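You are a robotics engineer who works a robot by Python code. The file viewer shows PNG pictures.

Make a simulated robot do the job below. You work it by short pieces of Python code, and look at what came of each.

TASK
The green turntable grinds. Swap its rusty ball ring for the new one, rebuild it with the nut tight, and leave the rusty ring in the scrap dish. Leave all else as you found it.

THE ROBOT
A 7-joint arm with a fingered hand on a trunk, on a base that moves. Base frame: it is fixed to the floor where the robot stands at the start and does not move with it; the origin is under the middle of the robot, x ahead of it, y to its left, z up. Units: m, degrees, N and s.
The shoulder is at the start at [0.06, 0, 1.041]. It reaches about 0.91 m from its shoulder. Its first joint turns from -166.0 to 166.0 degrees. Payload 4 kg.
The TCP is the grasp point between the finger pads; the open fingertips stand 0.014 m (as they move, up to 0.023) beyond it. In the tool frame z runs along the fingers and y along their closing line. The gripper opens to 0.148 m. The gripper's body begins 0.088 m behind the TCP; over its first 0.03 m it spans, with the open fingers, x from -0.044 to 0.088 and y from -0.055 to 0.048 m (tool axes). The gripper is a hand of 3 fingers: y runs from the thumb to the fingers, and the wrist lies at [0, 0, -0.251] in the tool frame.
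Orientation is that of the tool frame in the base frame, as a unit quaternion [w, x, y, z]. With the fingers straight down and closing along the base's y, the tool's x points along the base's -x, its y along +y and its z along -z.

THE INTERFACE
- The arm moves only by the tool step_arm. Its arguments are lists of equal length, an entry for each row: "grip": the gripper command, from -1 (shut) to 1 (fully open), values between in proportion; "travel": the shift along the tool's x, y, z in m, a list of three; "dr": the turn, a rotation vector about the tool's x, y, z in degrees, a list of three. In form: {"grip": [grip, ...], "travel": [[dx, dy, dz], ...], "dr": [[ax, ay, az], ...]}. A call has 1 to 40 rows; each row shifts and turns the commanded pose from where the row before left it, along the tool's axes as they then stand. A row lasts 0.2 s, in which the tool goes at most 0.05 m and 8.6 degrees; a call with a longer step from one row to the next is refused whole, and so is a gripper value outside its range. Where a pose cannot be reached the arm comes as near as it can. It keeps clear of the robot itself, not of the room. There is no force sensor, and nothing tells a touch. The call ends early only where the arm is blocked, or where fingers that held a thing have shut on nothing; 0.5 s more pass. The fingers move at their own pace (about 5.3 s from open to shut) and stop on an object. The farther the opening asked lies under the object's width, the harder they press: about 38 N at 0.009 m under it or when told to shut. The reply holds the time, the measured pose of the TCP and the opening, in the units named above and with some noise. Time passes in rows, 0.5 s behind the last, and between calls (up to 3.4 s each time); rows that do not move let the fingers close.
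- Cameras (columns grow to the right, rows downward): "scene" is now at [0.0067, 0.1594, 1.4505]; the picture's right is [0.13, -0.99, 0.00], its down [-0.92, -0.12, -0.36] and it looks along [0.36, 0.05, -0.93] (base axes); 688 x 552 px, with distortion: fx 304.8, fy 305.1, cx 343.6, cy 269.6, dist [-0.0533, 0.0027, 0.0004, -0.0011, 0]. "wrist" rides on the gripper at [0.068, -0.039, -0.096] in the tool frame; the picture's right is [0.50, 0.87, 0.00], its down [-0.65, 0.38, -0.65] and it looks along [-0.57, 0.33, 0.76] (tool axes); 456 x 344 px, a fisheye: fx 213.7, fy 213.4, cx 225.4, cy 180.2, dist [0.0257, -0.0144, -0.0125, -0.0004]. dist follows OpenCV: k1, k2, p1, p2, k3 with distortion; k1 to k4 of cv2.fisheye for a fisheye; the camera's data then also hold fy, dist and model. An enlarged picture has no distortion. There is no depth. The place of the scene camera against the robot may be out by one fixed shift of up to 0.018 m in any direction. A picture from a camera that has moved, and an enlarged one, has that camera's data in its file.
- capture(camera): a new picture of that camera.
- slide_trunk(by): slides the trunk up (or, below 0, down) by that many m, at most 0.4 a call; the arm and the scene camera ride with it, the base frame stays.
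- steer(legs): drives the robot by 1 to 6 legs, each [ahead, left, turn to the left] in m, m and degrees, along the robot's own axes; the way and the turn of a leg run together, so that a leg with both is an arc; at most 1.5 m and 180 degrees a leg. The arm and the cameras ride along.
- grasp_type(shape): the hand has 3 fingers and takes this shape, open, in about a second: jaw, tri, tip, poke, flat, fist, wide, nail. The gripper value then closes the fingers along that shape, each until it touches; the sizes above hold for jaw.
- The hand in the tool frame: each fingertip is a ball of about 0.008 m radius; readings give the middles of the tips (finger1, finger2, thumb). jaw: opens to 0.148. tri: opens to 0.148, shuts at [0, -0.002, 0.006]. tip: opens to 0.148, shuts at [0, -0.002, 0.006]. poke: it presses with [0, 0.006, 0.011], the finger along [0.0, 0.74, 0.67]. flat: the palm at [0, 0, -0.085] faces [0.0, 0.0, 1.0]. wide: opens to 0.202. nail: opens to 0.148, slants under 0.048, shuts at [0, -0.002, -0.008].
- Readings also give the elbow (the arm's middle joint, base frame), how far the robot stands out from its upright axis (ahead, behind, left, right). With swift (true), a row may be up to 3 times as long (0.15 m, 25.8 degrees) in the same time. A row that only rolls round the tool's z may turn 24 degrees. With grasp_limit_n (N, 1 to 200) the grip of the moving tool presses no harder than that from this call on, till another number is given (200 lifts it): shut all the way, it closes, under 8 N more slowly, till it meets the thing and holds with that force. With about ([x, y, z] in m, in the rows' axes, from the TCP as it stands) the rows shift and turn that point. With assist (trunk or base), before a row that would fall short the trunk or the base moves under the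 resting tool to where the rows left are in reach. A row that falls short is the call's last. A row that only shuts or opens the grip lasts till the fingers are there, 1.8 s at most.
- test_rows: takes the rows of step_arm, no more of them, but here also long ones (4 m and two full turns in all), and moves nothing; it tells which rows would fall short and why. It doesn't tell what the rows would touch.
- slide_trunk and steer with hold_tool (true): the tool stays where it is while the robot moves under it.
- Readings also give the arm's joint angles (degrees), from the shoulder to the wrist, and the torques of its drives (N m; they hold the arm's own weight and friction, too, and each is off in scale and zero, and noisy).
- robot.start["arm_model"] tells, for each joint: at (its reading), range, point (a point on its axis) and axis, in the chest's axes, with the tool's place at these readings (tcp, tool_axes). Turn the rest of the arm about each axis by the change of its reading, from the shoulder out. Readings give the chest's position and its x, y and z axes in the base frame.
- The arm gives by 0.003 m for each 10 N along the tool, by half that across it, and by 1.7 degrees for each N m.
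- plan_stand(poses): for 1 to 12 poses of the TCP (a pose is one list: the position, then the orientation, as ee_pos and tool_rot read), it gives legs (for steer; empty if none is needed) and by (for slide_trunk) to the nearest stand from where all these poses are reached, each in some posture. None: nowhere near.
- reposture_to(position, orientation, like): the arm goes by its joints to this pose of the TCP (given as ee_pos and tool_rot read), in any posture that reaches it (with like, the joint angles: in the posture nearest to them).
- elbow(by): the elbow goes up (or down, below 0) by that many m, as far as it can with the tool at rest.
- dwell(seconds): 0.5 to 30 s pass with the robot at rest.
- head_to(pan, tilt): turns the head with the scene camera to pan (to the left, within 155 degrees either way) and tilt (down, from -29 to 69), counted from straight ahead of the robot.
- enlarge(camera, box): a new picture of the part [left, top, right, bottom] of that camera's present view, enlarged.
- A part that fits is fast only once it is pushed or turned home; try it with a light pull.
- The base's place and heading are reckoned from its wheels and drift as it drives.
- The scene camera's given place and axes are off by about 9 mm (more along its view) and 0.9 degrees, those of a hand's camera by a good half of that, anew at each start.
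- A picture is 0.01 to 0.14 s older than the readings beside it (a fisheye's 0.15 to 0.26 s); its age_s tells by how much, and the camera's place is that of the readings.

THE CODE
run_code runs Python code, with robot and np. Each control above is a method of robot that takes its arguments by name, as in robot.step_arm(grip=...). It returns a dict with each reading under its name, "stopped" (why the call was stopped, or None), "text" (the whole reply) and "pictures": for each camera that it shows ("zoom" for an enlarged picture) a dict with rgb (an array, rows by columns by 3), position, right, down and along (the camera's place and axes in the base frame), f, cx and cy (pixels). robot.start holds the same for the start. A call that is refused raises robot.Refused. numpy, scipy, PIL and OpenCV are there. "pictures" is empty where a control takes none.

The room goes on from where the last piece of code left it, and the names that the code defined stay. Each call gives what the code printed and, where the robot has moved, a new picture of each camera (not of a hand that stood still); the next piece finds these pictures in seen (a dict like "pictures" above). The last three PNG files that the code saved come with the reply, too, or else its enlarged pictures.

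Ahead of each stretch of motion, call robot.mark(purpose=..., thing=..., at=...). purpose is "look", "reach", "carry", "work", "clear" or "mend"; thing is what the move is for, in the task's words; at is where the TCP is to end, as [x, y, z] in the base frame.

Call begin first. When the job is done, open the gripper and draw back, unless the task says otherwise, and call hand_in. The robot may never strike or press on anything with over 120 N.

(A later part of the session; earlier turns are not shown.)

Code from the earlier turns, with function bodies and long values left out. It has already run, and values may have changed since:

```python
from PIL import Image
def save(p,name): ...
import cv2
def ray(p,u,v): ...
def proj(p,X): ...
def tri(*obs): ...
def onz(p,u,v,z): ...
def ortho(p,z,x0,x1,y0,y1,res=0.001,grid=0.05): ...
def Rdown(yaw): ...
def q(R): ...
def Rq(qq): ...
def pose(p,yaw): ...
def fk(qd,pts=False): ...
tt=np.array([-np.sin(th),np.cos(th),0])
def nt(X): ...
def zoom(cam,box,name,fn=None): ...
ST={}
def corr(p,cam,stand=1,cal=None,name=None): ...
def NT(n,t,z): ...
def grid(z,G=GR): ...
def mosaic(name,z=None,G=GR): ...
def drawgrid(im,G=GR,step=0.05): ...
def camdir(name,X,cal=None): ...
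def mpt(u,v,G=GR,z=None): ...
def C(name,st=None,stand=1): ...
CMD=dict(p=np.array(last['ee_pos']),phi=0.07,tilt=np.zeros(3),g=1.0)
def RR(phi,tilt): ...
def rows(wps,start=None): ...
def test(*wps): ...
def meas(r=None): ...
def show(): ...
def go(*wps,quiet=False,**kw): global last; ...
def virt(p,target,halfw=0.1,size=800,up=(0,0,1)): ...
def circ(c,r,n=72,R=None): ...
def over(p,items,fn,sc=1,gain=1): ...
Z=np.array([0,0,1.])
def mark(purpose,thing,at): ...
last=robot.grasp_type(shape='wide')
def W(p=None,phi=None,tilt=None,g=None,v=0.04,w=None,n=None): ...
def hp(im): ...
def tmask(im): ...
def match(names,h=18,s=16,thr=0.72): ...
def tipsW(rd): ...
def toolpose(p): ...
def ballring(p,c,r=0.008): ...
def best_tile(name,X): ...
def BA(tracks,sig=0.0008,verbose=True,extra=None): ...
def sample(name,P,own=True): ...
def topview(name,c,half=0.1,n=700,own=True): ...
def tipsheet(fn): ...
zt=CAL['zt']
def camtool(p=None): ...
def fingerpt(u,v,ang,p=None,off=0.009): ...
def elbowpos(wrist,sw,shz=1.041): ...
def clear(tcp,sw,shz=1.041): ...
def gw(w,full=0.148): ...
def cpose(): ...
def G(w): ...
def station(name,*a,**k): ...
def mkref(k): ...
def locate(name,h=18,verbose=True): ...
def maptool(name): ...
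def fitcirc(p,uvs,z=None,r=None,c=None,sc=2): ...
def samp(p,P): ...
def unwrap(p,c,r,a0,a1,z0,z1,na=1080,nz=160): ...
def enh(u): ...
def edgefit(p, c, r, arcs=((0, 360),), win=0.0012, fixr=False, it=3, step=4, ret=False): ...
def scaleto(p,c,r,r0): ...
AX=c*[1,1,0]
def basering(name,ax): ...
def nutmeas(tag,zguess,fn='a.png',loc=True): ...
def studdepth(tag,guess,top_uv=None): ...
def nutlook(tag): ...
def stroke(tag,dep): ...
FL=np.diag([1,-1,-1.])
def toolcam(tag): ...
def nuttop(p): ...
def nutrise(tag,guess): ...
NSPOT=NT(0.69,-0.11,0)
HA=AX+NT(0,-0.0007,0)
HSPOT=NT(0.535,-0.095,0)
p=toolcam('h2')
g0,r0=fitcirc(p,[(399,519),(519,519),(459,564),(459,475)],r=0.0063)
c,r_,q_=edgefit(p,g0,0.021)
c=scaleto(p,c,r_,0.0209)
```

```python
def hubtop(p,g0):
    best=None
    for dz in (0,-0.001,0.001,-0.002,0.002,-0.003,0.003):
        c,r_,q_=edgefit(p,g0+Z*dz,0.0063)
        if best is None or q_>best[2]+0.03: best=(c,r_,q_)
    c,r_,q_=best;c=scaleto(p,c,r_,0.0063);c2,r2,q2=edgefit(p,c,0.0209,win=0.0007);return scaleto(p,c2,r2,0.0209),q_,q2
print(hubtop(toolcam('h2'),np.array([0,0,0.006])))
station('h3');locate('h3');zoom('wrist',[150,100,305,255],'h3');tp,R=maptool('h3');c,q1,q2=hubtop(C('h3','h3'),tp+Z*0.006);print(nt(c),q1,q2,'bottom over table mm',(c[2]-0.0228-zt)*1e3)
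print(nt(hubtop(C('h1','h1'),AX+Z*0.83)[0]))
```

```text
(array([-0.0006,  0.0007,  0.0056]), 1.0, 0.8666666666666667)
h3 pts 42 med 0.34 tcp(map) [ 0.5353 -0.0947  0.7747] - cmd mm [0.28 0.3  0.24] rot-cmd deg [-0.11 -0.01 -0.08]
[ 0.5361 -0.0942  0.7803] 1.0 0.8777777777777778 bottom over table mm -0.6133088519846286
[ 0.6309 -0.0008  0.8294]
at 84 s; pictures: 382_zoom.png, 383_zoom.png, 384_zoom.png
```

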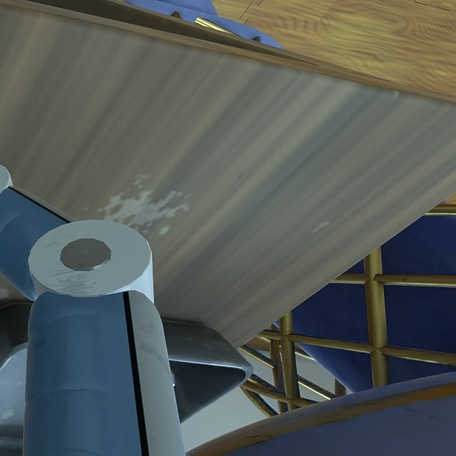

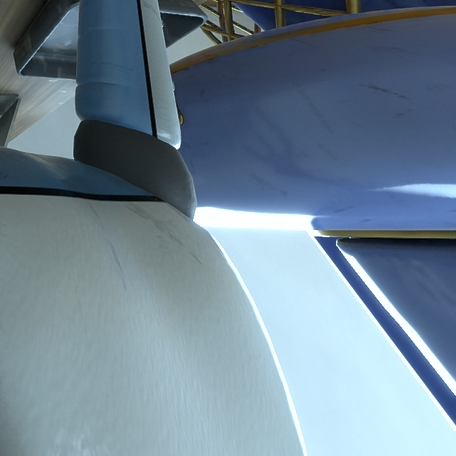

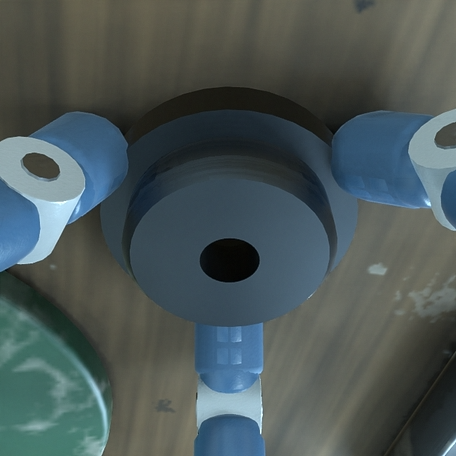

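```python
mark('clear','hub',HSPOT+Z*0.82)
go(W(g=G(0.071),n=1),W(HSPOT+Z*0.825,v=0.025),quiet=True)
RA=AX+NT(0,-0.0007,0)
mark('reach','rusty ball ring',RA+Z*0.8145)
go(W(HSPOT*0.75+RA*0.25+Z*0.862,n=2),W(HSPOT*0.45+RA*0.55+Z*0.872,n=1),W(HSPOT*0.1+RA*0.9+Z*0.872,n=2),W(RA+Z*0.86,n=1),W(RA+Z*0.822,v=0.02),W(RA+Z*0.8145,n=2),W(n=2))
station('r1');locate('r1');zoom('wrist',[160,105,295,240],'r1','a.png');zoom('scene',[400,150,470,206],'sr1','b.png')
p=C('r1','r1');c,r_,q_=edgefit(p,AX+Z*0.807,0.027,arcs=((70,160),(200,290)));print(nt(c),r_,q_)
```

```text
t 88.9 stop None | nt [ 0.6321 -0.0011  0.8132] err mm [ 1.6  0.6 -1.3] phi 70.8 (71.0) tilt [-0.06  0.1 ] w 0.0717
  q [23.9, 41.3, 31.6, 102.7, -29.7, 44.6, -137.7] tau [-1.63, -14.7, 3.54, -4.17, 0.06, -0.03, 0.09] chest z 1.0411
  tips [[0.0376, 0.0215, 0.0055], [-0.0375, 0.0218, 0.0053], [-0.0001, -0.0423, 0.0058]]
r1 pts 101 med 0.21 tcp(map) [ 0.6308 -0.0017  0.815 ] - cmd mm [ 0.32 -0.05  0.48] rot-cmd deg [-0.1  -0.01 -0.1 ]
[ 0.6308 -0.0012  0.807 ] 0.026723040587655202 1.0
at 89 s; pictures: scene, wrist, a.png, b.png
```

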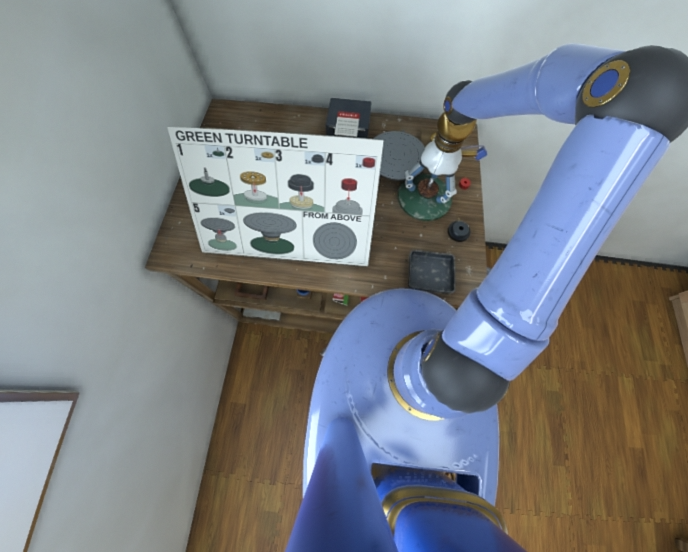

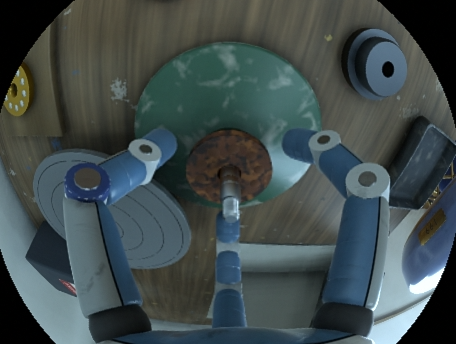

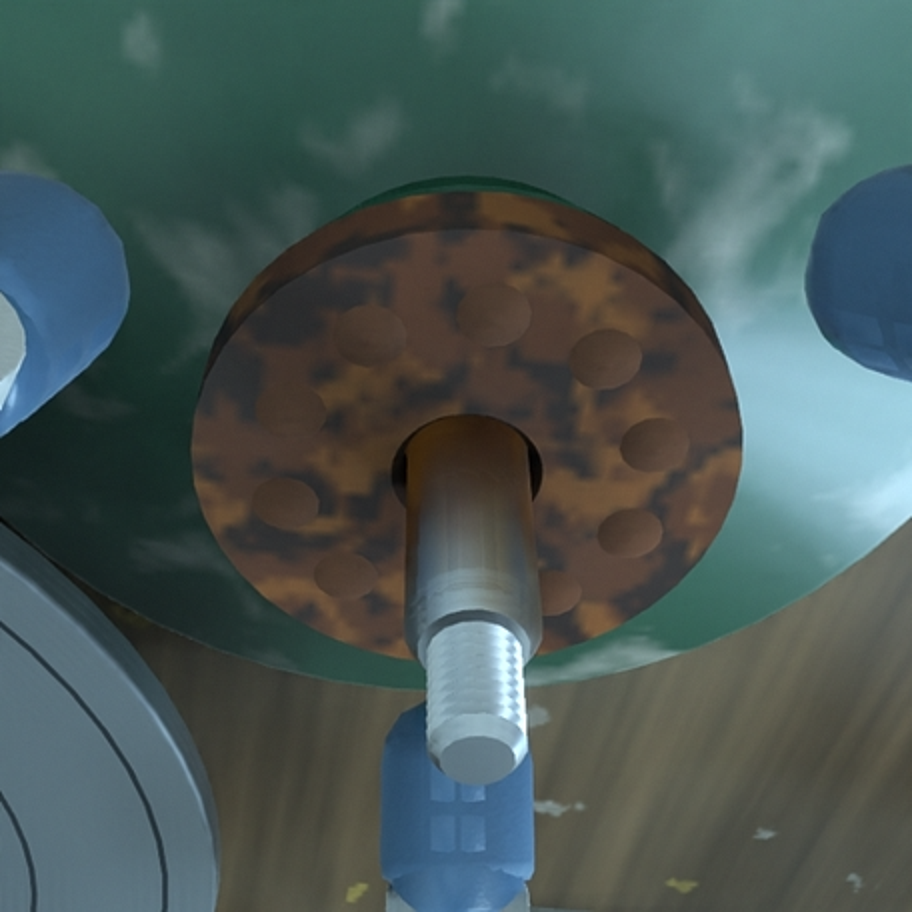

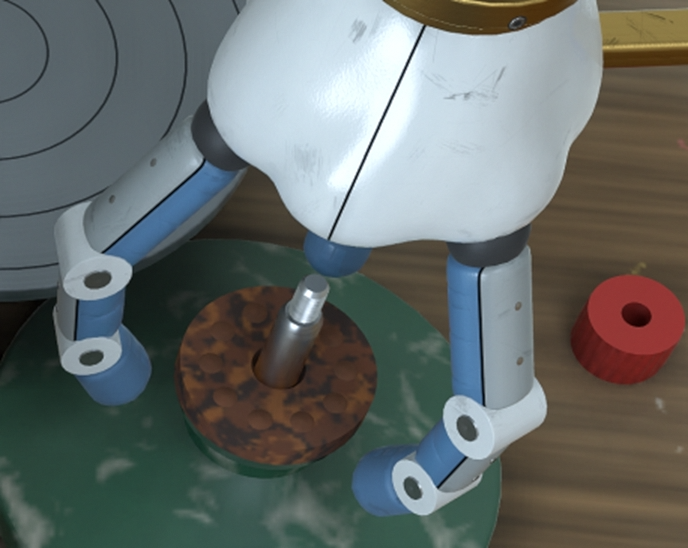

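```python
go(W(g=G(0.042),n=1),W(n=1),grasp_limit_n=10)
DS=NT(0.423,-0.022,0)
mark('carry','rusty ball ring',DS+Z*0.779)
go(W(RA+Z*0.8205,n=2),W(RA+Z*0.866,v=0.01),W(n=3))
station('r2');locate('r2');zoom('wrist',[160,105,295,240],'r2','a.png');zoom('scene',[400,150,470,206],'sr2','b.png')
DC=NT(0.412,-0.022,0.778)
Image.fromarray(np.hstack([topview(k,DC,0.07,560)['rgb'] for k in ['s1','w2']])).save('c.png')
test(W(DS+Z*0.83,phi=30),W(DS+Z*0.779))
```

```text
t 90.1 stop None | nt [ 0.6321 -0.0008  0.8134] err mm [ 1.5  0.8 -1.1] phi 70.8 (71.0) tilt [-0.06  0.1 ] w 0.0493
  q [23.9, 41.2, 31.6, 102.8, -29.7, 44.5, -137.7] tau [-1.6, -14.21, 3.2, -4.45, 0.0, 0.0, 0.07] chest z 1.0411
  tips [[0.0285, 0.0161, 0.0051], [-0.0282, 0.0154, 0.0063], [-0.0003, -0.0306, 0.0055]]
t 92.2 stop None | nt [ 0.6323 -0.0022  0.8662] err mm [ 1.8 -0.6  0.2] phi 70.8 (71.0) tilt [-0.06  0.1 ] w 0.0494
  q [26.4, 36.0, 35.1, 101.5, -25.9, 50.8, -140.5] tau [-1.63, -13.41, 3.53, -5.09, 0.05, 0.0, 0.06] chest z 1.0411
  tips [[0.0285, 0.0161, 0.0051], [-0.0282, 0.0154, 0.0063], [-0.0003, -0.0306, 0.0055]]
r2 pts 121 med 0.16 tcp(map) [ 0.6305 -0.0015  0.8665] - cmd mm [0.01 0.08 0.49] rot-cmd deg [-0.1   0.02 -0.08]
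8 rows: every row is in reach
fingertips at the last pose, as now bent (base frame): [[0.387, 0.063, 0.774], [0.429, 0.1, 0.773], [0.44, 0.047, 0.774]]
at 92 s; pictures: scene, wrist, a.png, b.png, c.png
```

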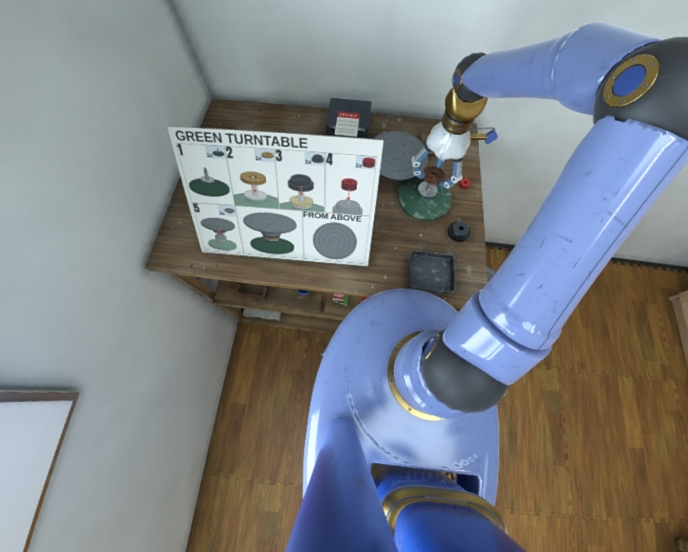

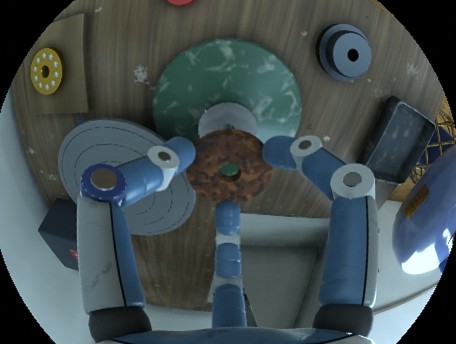

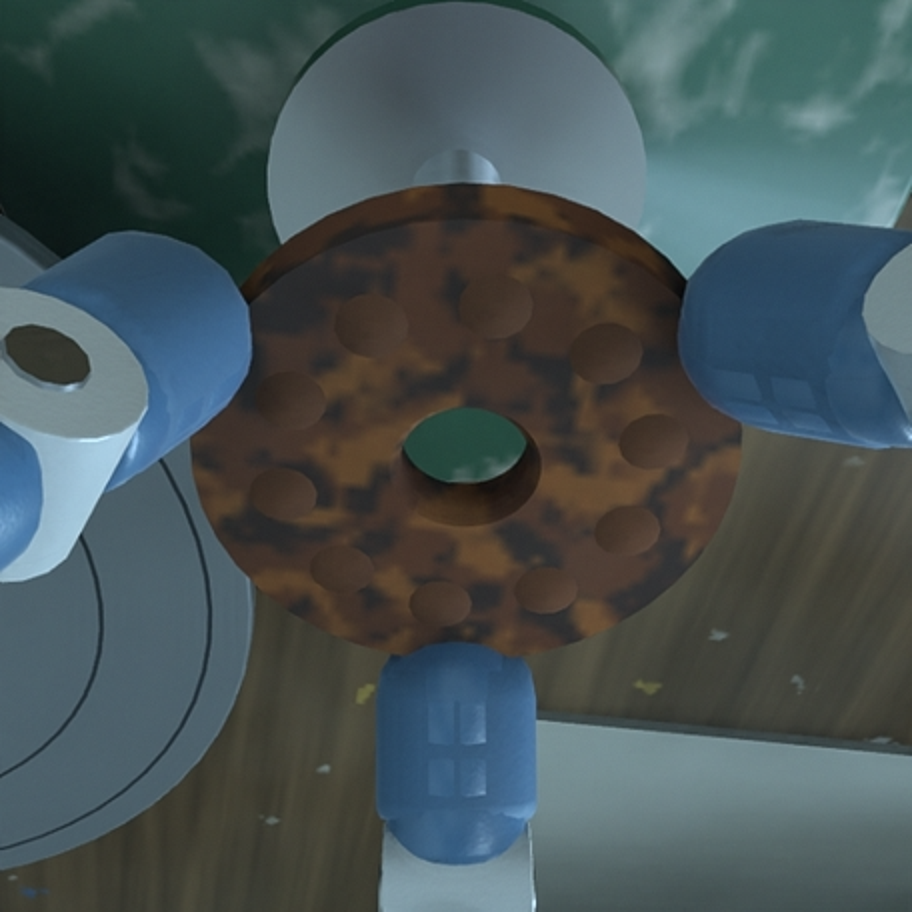

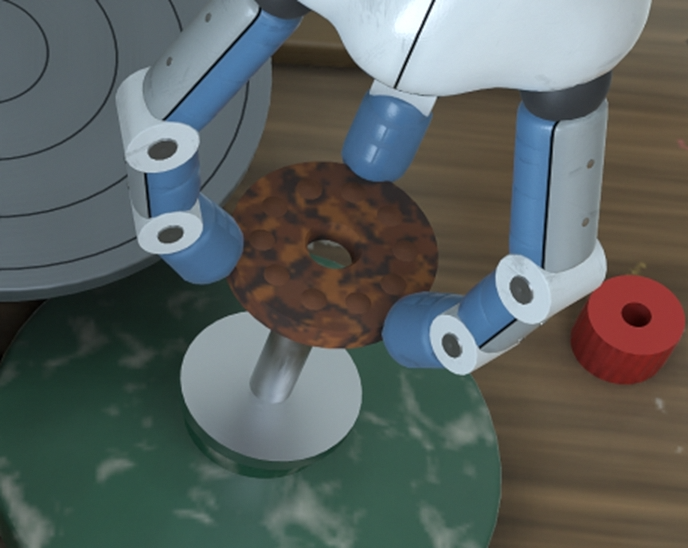

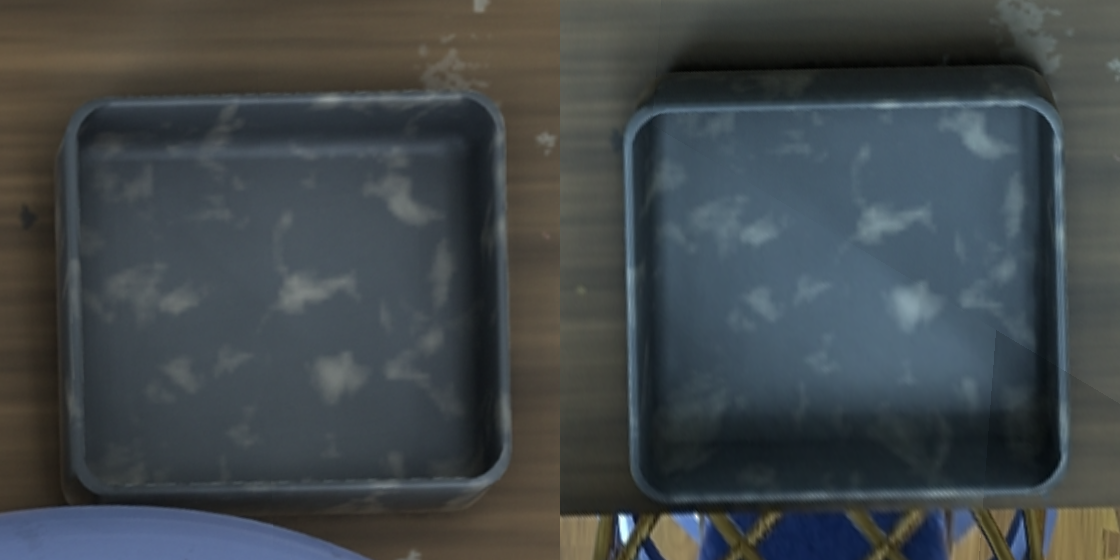

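```python
DS=NT(0.4195,-0.024,0)
mark('carry','rusty ball ring',DS+Z*0.7785)
wps=[W(RA*0.88+DS*0.12+Z*0.868,phi=66,n=1),W(RA*0.1+DS*0.9+Z*0.835,phi=34,v=0.035),W(DS+Z*0.818,phi=31,n=1),W(DS+Z*0.804,n=2),W(n=2)]
test(*wps,W(DS+Z*0.7785))
go(*wps)
station('d1');locate('d1');zoom('scene',[395,235,470,305],'sd1','b.png')
tp,R=maptool('d1');v=topview('d1',NT(0.412,-0.022,0.780),0.07,700)
over(v,[circ(np.r_[(tp+R.apply(np.array(t_)*[1.16,1.16,1]))[:2],0.78],0.011) for t_ in last['fingertips']],'a.png')
```

```text
12 rows: every row is in reach
fingertips at the last pose, as now bent (base frame): [[0.384, 0.059, 0.773], [0.425, 0.098, 0.772], [0.437, 0.044, 0.773]]
t 94.7 stop None | nt [ 0.4217 -0.0227  0.8029] err mm [ 2.2  1.3 -1.1] phi 31.1 (31.0) tilt [0.09 0.13] w 0.0494
  q [26.8, 18.1, 23.3, 146.5, -22.8, 18.4, -103.8] tau [-1.84, -8.23, 1.46, -2.75, 0.06, 0.05, 0.04] chest z 1.0411
  tips [[0.0285, 0.0161, 0.0051], [-0.0282, 0.0154, 0.0063], [-0.0003, -0.0306, 0.0055]]
d1 pts 118 med 0.34 tcp(map) [ 0.4204 -0.0227  0.8034] - cmd mm [ 0.87  1.28 -0.62] rot-cmd deg [0.05 0.31 0.27]
at 95 s; pictures: scene, wrist, b.png, a.png
```

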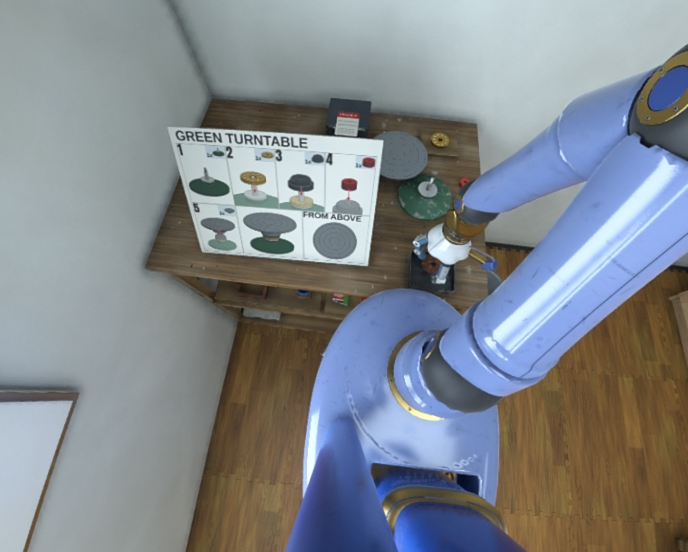

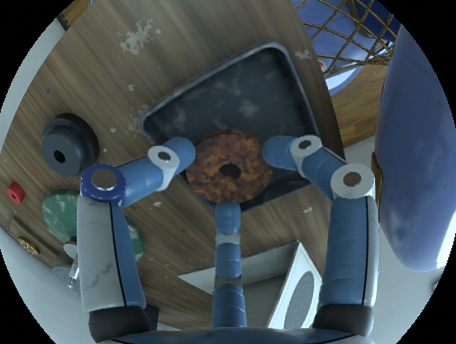

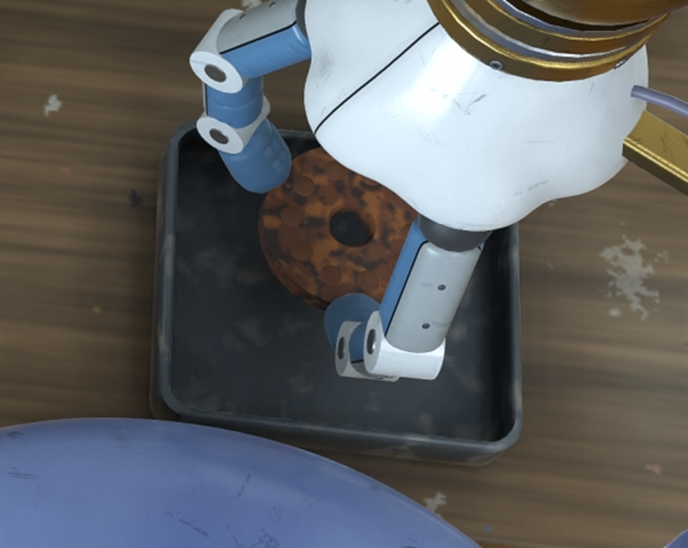

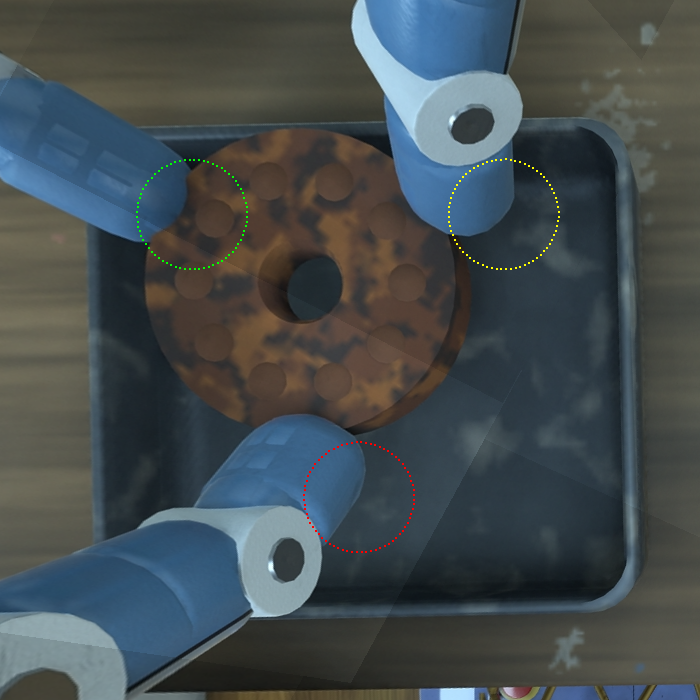

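```python
DS=NT(0.4195,-0.0248,0)
go(W(DS+Z*0.783,v=0.012),W(DS+Z*0.7788,n=2),W(n=1))
mark('clear','rusty ball ring',DS+Z*0.82)
go(W(g=G(0.06),n=1),W(DS+Z*0.805,v=0.015),W(DS+NT(0.01,0,0.825),n=1))
zoom('scene',[395,235,470,305],'sd2','b.png')
NR=NT(0.8323,-0.0381,0.776)
for k in ['s1','w2','r2','h1']:
    s=ST[k];v=topview(k,NR,0.06,600);c,r_,q_=edgefit(v,NR,0.0267,win=0.002);print(k,nt(c),r_,q_)
Image.fromarray(np.hstack([topview(k,NR,0.06,400)['rgb'] for k in ['s1','w2','r2']])).save('a.png')
TILT=-1.2*tt
print(nt(RR(38,TILT).apply([0,0,1])))
test(W(NT(0.58,-0.03,0.872),phi=34),W(NT(0.70,-0.035,0.87),phi=38),W(NT(0.81,-0.038,0.83),tilt=TILT),W(NT(0.827,-0.038,0.805)),W(NT(0.827,-0.038,0.784)))
```

```text
t 95.7 stop None | nt [ 0.423  -0.0246  0.779 ] err mm [3.5 0.2 0.2] phi 31.1 (31.0) tilt [0.09 0.13] w 0.0496
  q [20.8, 23.0, 16.5, 146.5, -28.8, 13.2, -98.6] tau [-1.83, -8.3, 1.0, -1.55, 0.0, 0.12, 0.1] chest z 1.0412
  tips [[0.0285, 0.0161, 0.0051], [-0.0278, 0.0165, 0.0056], [-0.0003, -0.0306, 0.0055]]
t 97.8 stop None | nt [ 0.4313 -0.025   0.825 ] err mm [ 1.8 -0.2  0. ] phi 31.1 (31.0) tilt [-0.04  0.23] w 0.0603
  q [32.2, 14.6, 28.8, 144.5, -17.9, 23.8, -108.9] tau [-1.12, -6.47, 1.35, -3.4, 0.13, -0.04, 0.0] chest z 1.0411
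  tips [[0.0328, 0.0189, 0.0043], [-0.0328, 0.0191, 0.0063], [0.0001, -0.0373, 0.0058]]
s1 [ 0.832  -0.0378  0.776 ] 0.02704398663285966 0.9
w2 [ 0.8321 -0.0378  0.776 ] 0.027032754720562772 0.5555555555555556
r2 [ 0.8321 -0.0378  0.776 ] 0.027027036141774218 0.8
h1 [ 0.8319 -0.0378  0.776 ] 0.02698484465083137 0.8777777777777778
[ 0.0209 -0.     -0.9998]
13 rows: every row is in reach
fingertips at the last pose, as now bent (base frame): [[0.781, 0.128, 0.778], [0.823, 0.179, 0.778], [0.845, 0.118, 0.778]]
at 98 s; pictures: scene, wrist, b.png, a.png
```

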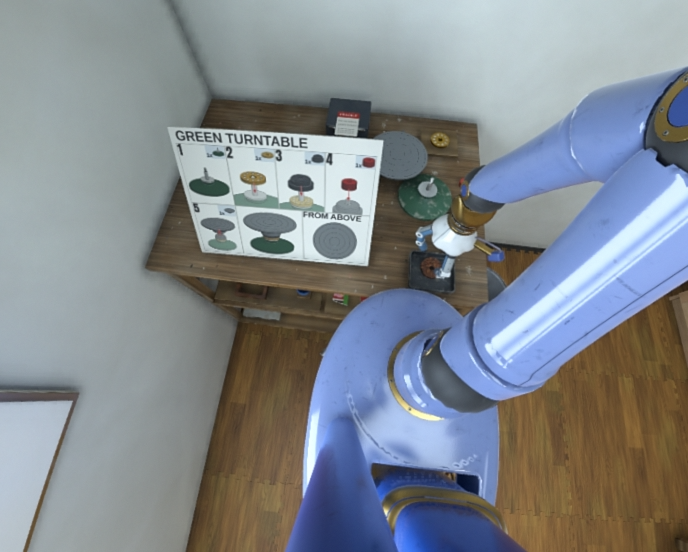

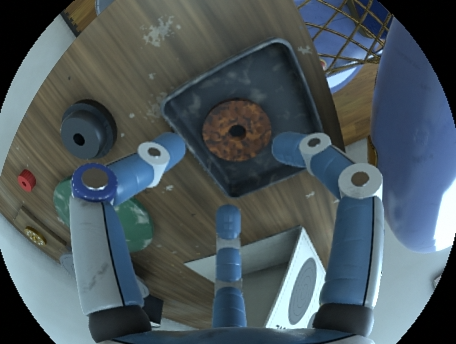

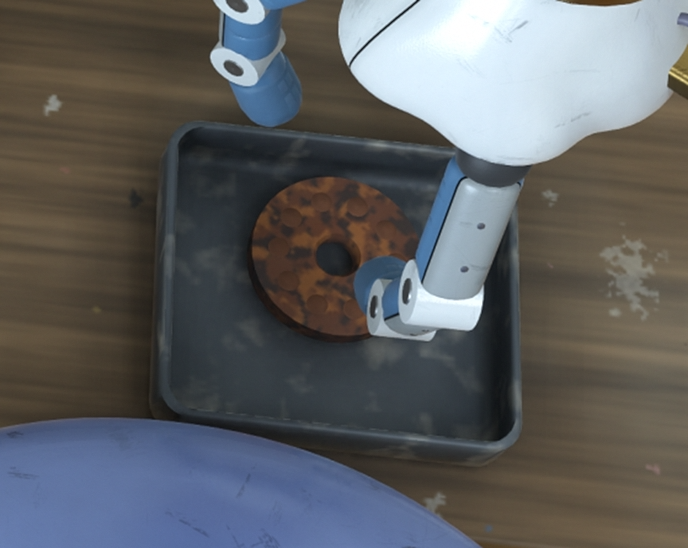

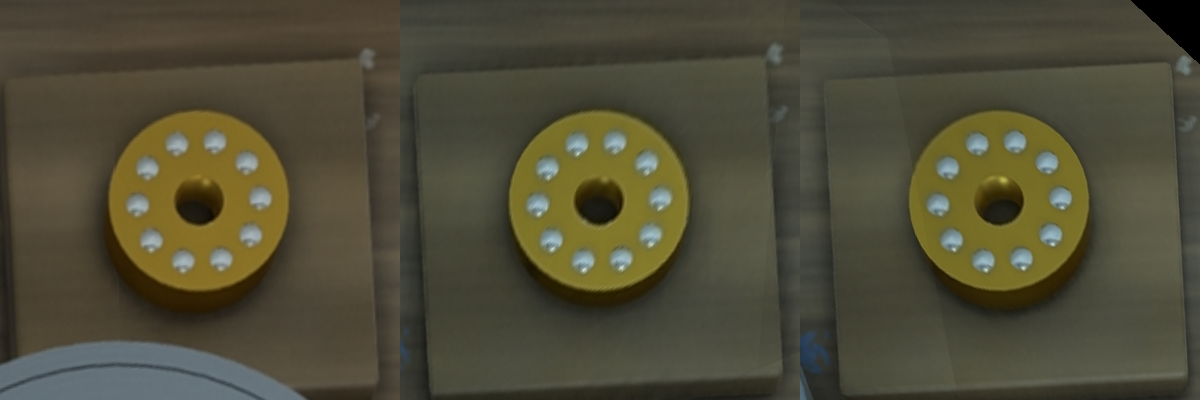

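```python
NR=NT(0.8321,-0.0378,0.776);TILT=-1.5*tt
NG=NT(0.8285,-0.0378,0)
mark('reach','new ball ring',NG+Z*0.7845)
wps=[W(NT(0.49,-0.03,0.858),g=G(0.066)),W(NT(0.565,-0.035,0.873),phi=34,g=G(0.072)),W(NT(0.70,-0.04,0.87),phi=38,g=G(0.076),v=0.046),W(NT(0.795,-0.04,0.836),tilt=TILT,v=0.035),W(NT(0.82,-0.038,0.817),n=2),W(NG+Z*0.801,n=3),W(n=3)]
test(*wps,W(NG+Z*0.784))
go(*wps)
station('g1');locate('g1');zoom('wrist',[160,95,295,230],'g1','a.png');zoom('scene',[405,105,475,161],'sg1','b.png')
p=C('g1','g1');c,r_,q_=edgefit(p,NR,0.027,arcs=((70,160),(200,290)));c=scaleto(p,c,r_,0.027);print(nt(c),r_,q_);tp,R=maptool('g1');print('ring - tcp',nt(c-tp))
```

```text
19 rows: every row is in reach
fingertips at the last pose, as now bent (base frame): [[0.783, 0.129, 0.778], [0.825, 0.18, 0.778], [0.847, 0.118, 0.778]]
t 101.5 stop None | nt [ 0.8291 -0.037   0.7994] err mm [ 0.6  0.8 -1.6] phi 38.0 (38.0) tilt [ 0.11 -1.5 ] w 0.0755
  q [8.2, 78.4, 25.1, 24.2, -25.0, 78.1, -125.9] tau [-1.36, -21.68, 2.03, -5.38, 0.06, -0.12, 0.08] chest z 1.0411
  tips [[0.0393, 0.0234, 0.0058], [-0.0401, 0.0229, 0.0053], [0.0004, -0.0467, 0.0059]]
g1 pts 35 med 0.33 tcp(map) [ 0.8287 -0.0356  0.7999] - cmd mm [ 0.21  2.22 -1.13] rot-cmd deg [ 0.06  0.04 -0.03]
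[ 0.832  -0.0377  0.776 ] 0.027004868352580976 1.0
ring - tcp [ 0.0033 -0.0021 -0.0239]
at 102 s; pictures: scene, wrist, a.png, b.png
```

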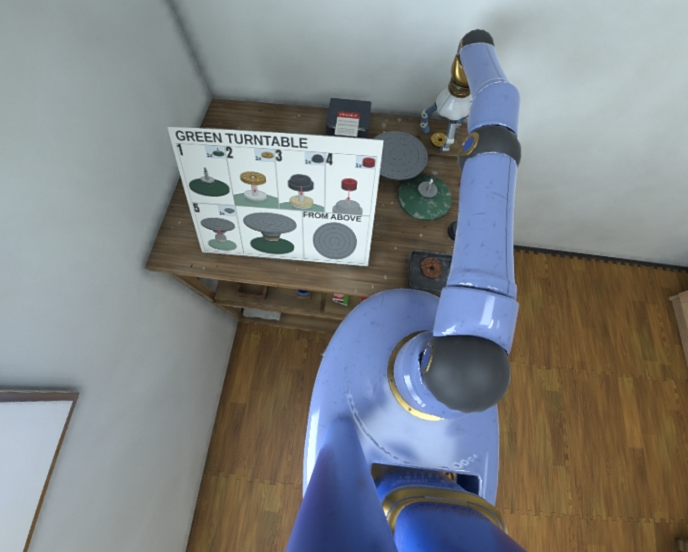

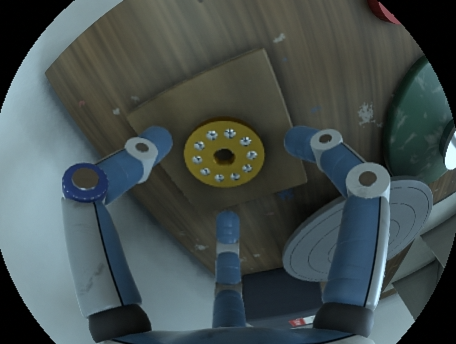

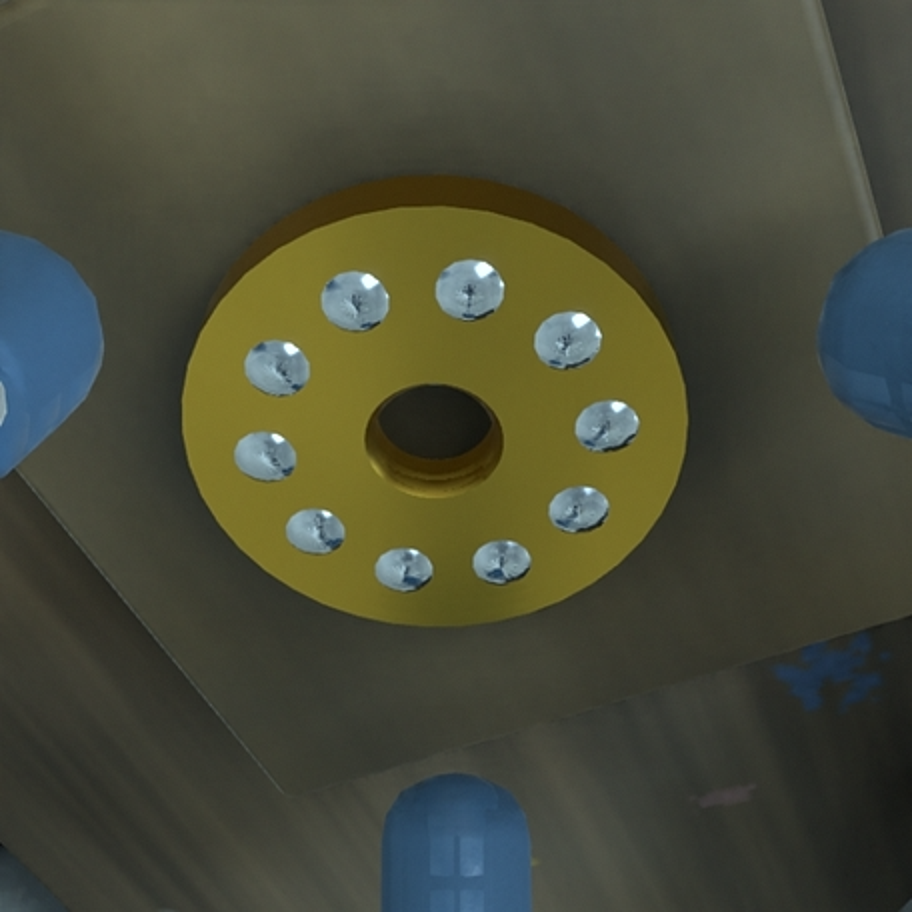

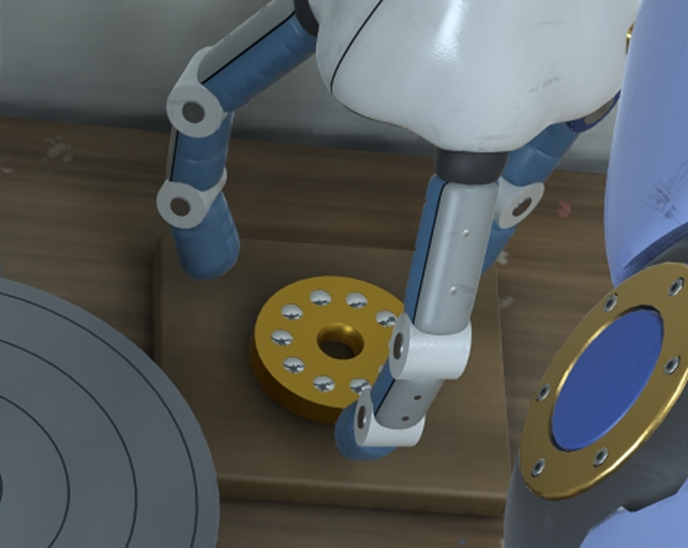

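```python
NG=NT(0.8305,-0.0397,0)
mark('reach','new ball ring',NG+Z*0.786)
go(W(NG+Z*0.796,g=G(0.068),n=1),W(NG+Z*0.786,g=G(0.064),n=3),W(g=G(0.042),n=1),W(n=2),grasp_limit_n=10)
station('g2');locate('g2');zoom('wrist',[160,105,295,240],'g2','a.png');zoom('scene',[405,105,475,161],'sg2','b.png')
def ringpose(p,g0):
    best=None
    for dz in (0,-0.001,0.001,-0.002,0.002):
        c,r_,q_=edgefit(p,g0+Z*dz,0.027,arcs=((-35,35),(100,160),(200,260)),step=3)
        if best is None or q_>best[2]+0.03: best=(c,r_,q_)
    c,r_,q_=best;return scaleto(p,c,r_,0.027),q_
c,q_=ringpose(C('g2','g2'),NR);tp,R=maptool('g2');print(nt(c),q_,'ring - tcp',nt(c-tp))
```

```text
t 104.1 stop None | nt [ 0.8313 -0.0387  0.7889] err mm [0.8 1.  2.9] phi 38.0 (38.0) tilt [ 0.11 -1.5 ] w 0.0456
  q [7.9, 80.2, 24.9, 22.2, -25.0, 78.1, -126.5] tau [-1.42, -16.91, 1.85, -4.32, 0.08, 0.01, 0.05] chest z 1.0411
  tips [[0.0227, 0.013, 0.0041], [-0.0232, 0.0128, 0.0043], [0.0002, -0.0279, 0.0038]]
g2 pts 37 med 0.24 tcp(map) [ 0.8296 -0.0376  0.7896] - cmd mm [-0.86  2.06  3.65] rot-cmd deg [ 0.05 -0.06 -0.01]
[ 0.8334 -0.0395  0.7758] 0.953125 ring - tcp [ 0.0038 -0.0018 -0.0138]
at 104 s; pictures: scene, wrist, a.png, b.png
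```

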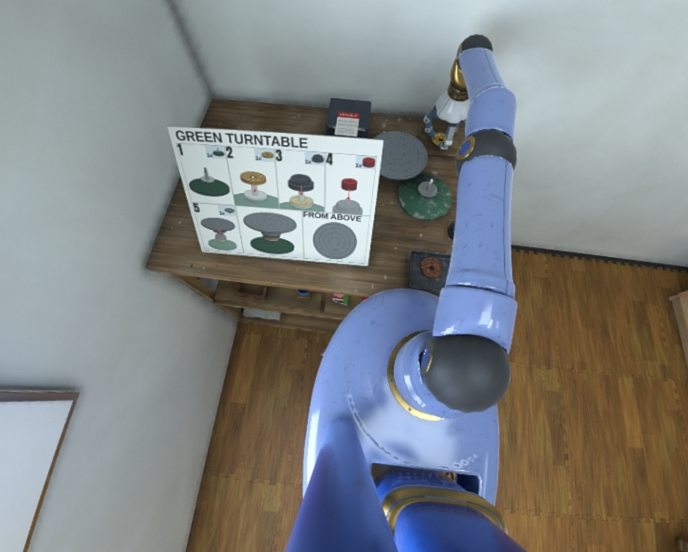

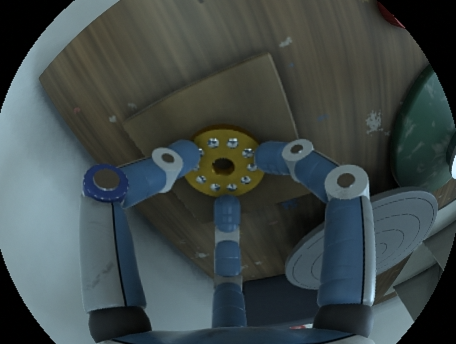

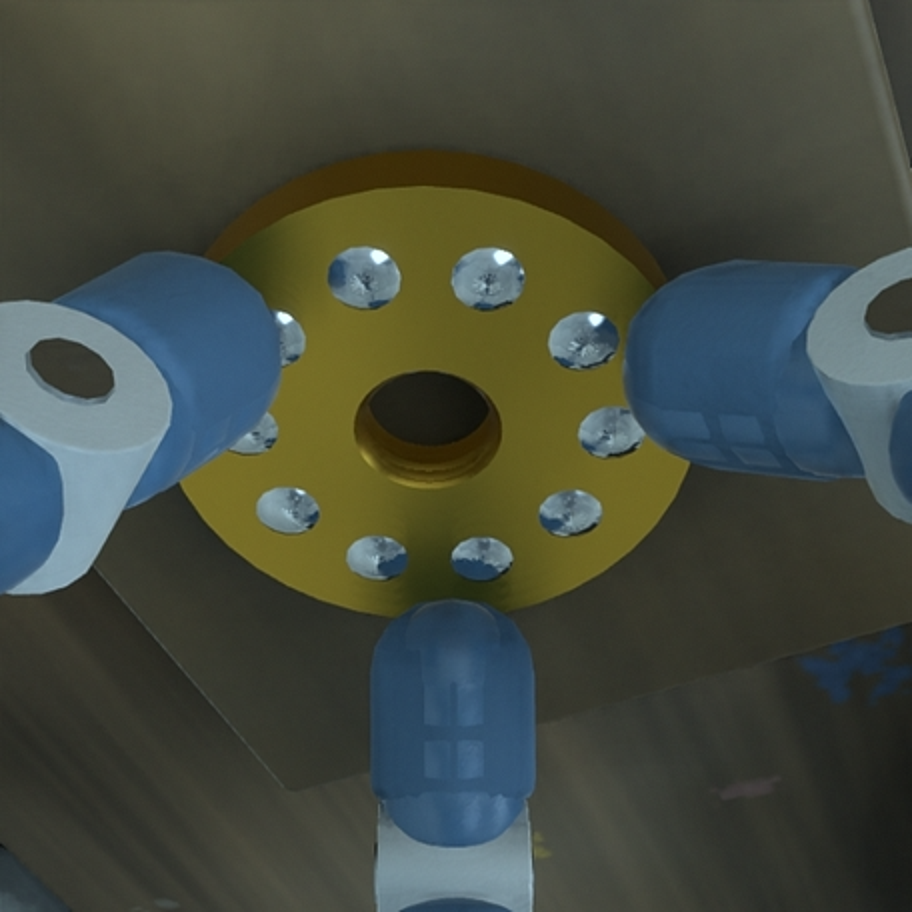

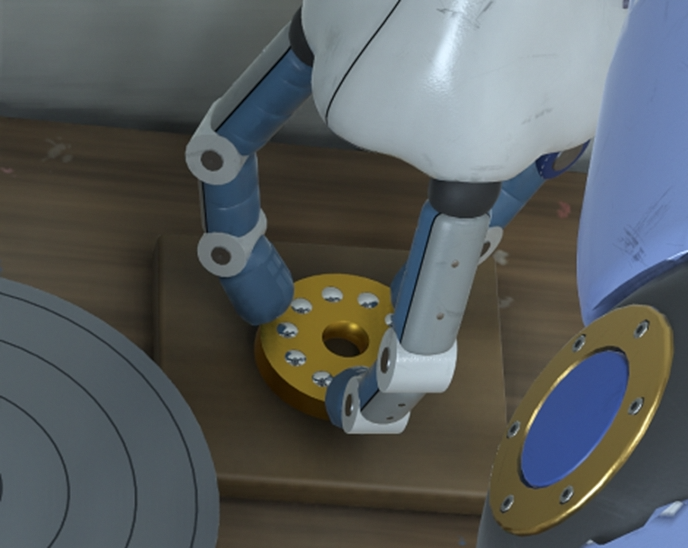

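```python
print('rusty in tool',ringpose(toolcam('r2'),np.array([0,0,-0.0085])))
NG=NT(0.8330,-0.0413,0);TILT=-1.7*tt
mark('mend','new ball ring',NG+Z*0.7825)
test(W(NG+Z*0.7825,tilt=TILT))
go(W(CMD['p']+Z*0.002,g=G(0.056),n=1),W(g=G(0.068),n=1),W(NG+Z*0.787,tilt=TILT,n=1),W(NG+Z*0.7825,n=2),W(n=3))
station('g3');locate('g3');zoom('wrist',[160,105,295,240],'g3','a.png');zoom('scene',[415,115,465,155],'sg3','b.png')
c,q_=ringpose(C('g3','g3'),NT(0.8334,-0.0395,0.776));tp,R=maptool('g3');print(nt(c),q_,'ring - tcp',nt(c-tp))
```

```text
rusty in tool (array([-0.0001,  0.    , -0.0084]), 0.75)
1 rows: every row is in reach
fingertips at the last pose, as now bent (base frame): [[0.799, 0.13, 0.777], [0.828, 0.166, 0.778], [0.845, 0.122, 0.779]]
t 106.3 stop None | nt [ 0.8347 -0.0425  0.7863] err mm [ 1.7 -1.2  3.8] phi 37.8 (38.0) tilt [-0.55 -2.24] w 0.0674
  q [6.8, 82.8, 24.7, 16.7, -25.3, 79.7, -127.5] tau [-2.03, -14.32, 1.96, -2.65, 0.63, 0.47, 0.06] chest z 1.0425
  tips [[0.0359, 0.0205, 0.0059], [-0.0375, 0.0214, 0.0055], [0.0004, -0.0413, 0.0068]]
g3 pts 57 med 0.3 tcp(map) [ 0.8339 -0.0408  0.7877] - cmd mm [0.93 0.5  5.22] rot-cmd deg [-0.51 -0.47 -0.12]
[ 0.8337 -0.0386  0.773 ] 0.40625 ring - tcp [-0.0002  0.0022 -0.0147]
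at 111 s; pictures: scene, wrist, a.png, b.png
```

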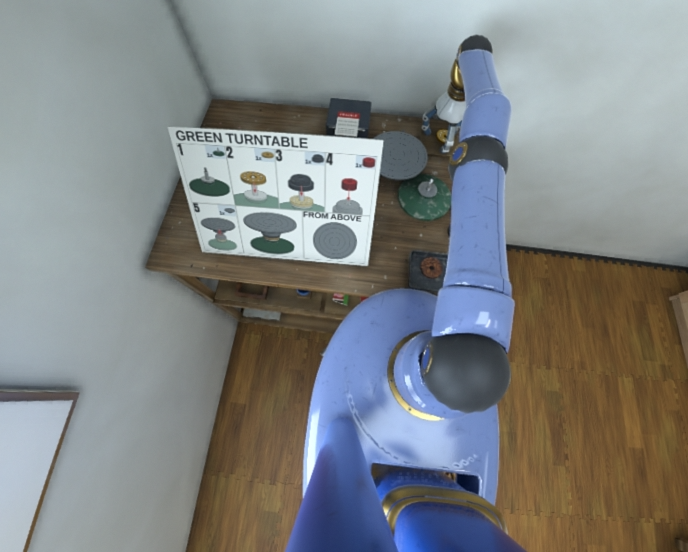

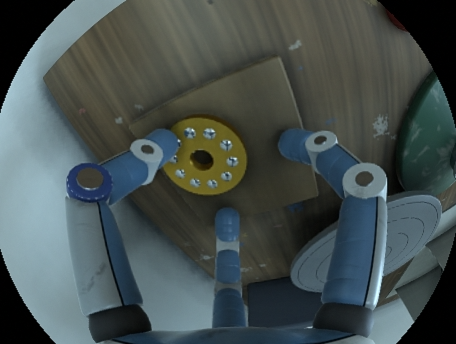

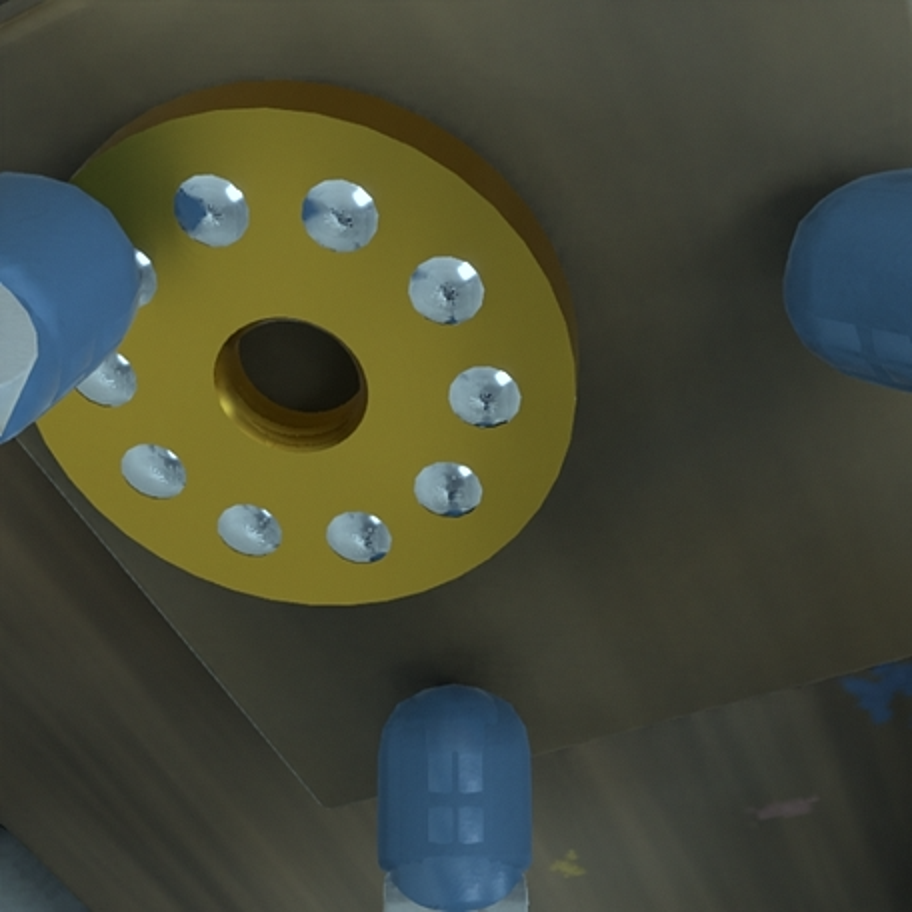

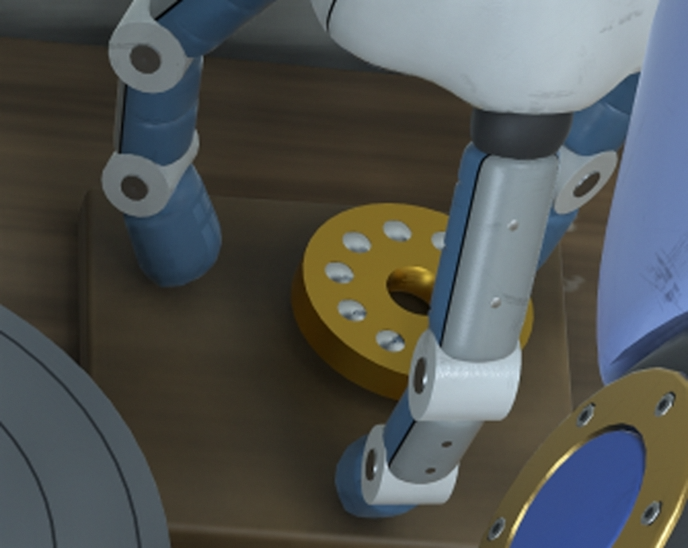

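```python
p=C('g3','g3');g0,r0=fitcirc(p,[(260,108),(577,385),(330,605),(100,515),(480,190)],z=0.776);c,q_=ringpose(p,g0);print(nt(c),r0,q_);RING=c
print([nt(tp+R.apply(t_)) for t_ in last['fingertips']])
BC=NT(0.832,-0.038,0.768)
Image.fromarray(np.hstack([topview(k,BC,0.07,560)['rgb'] for k in ['g1','g3']])).save('a.png')
```

```text
[ 0.8472 -0.055   0.7772] 0.028106171900147758 0.515625
[array([ 0.7933, -0.0467,  0.7803]), array([ 0.8506, -0.0009,  0.7825]), array([ 0.8592, -0.0737,  0.7822])]
at 111 s; pictures: a.png
```

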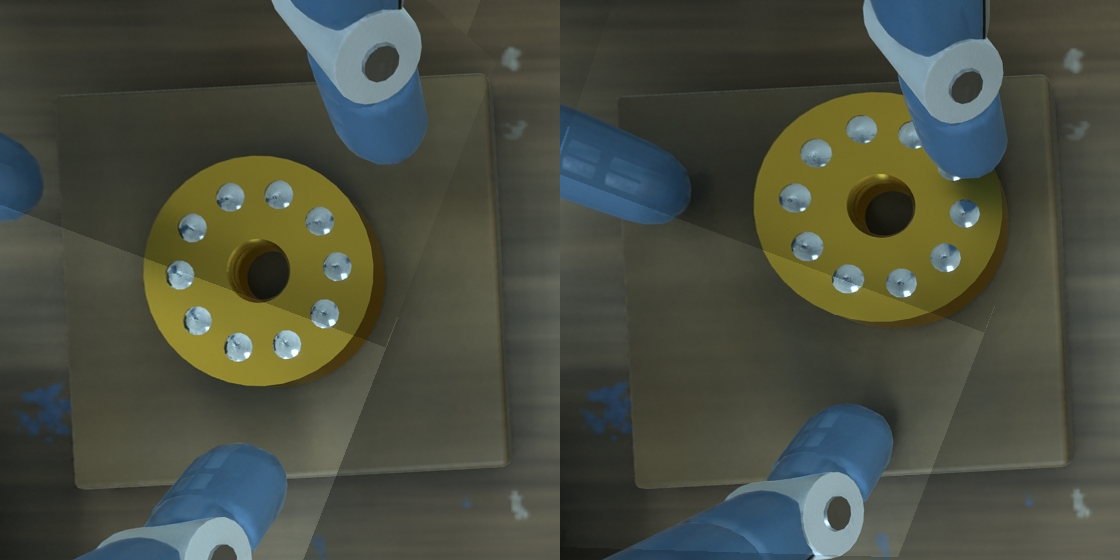

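```python
NG=NT(0.824,-0.0395,0)
mark('mend','new ball ring',NG+Z*0.80)
p0=CMD['p']*[1,1,0];p1=p0+NT(-0.023,0.017,0)
wps=[W(p0+Z*0.7885,n=2),W(p1+Z*0.789,tilt=[0,0,0],n=5),W(p1+Z*0.80,g=G(0.07),n=2),W(NG+Z*0.80,g=G(0.074),n=2),W(n=3)]
test(*wps,W(NG+Z*0.782))
go(*wps)
station('g4');locate('g4');zoom('wrist',[160,95,295,230],'g4','a.png');zoom('scene',[415,115,465,155],'sg4','b.png')
def findring(p,z):
    im=np.asarray(p['rgb']).astype(float);m=(im[...,0]>1.8*im[...,2])&(im[...,1]>1.5*im[...,2])&(im[...,1]>0.75*im[...,0])
    ys,xs=np.nonzero(cv2.morphologyEx(m.astype('uint8'),cv2.MORPH_OPEN,np.ones((5,5))));h=cv2.convexHull(np.c_[xs,ys])[:,0]
    g0,r0=fitcirc(p,h,z=z,sc=1);return ringpose(p,scaleto(p,g0,r0,0.027))
c,q_=findring(C('g4','g4'),0.776);tp,R=maptool('g4');print(nt(c),q_,'ring - tcp',nt(c-tp))
```

```text
15 rows: every row is in reach
fingertips at the last pose, as now bent (base frame): [[0.775, 0.125, 0.776], [0.822, 0.181, 0.776], [0.847, 0.113, 0.776]]
t 114.5 stop None | nt [ 0.8247 -0.0398  0.8007] err mm [ 0.7 -0.3  0.7] phi 38.0 (38.0) tilt [-0.16  0.2 ] w 0.0729
  q [7.3, 80.4, 24.6, 19.5, -24.6, 82.0, -127.2] tau [-1.69, -21.75, 1.74, -5.41, 0.01, -0.08, 0.09] chest z 1.0399
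  tips [[0.0381, 0.022, 0.0054], [-0.0393, 0.0226, 0.0064], [0.0002, -0.0463, 0.0068]]
g4 pts 44 med 0.27 tcp(map) [ 0.8236 -0.0387  0.8008] - cmd mm [-0.37  0.84  0.81] rot-cmd deg [-0.09  0.16  0.02]
[ 0.8232 -0.037   0.7761] 1.0 ring - tcp [-0.0004  0.0016 -0.0247]
at 115 s; pictures: scene, wrist, a.png, b.png
```

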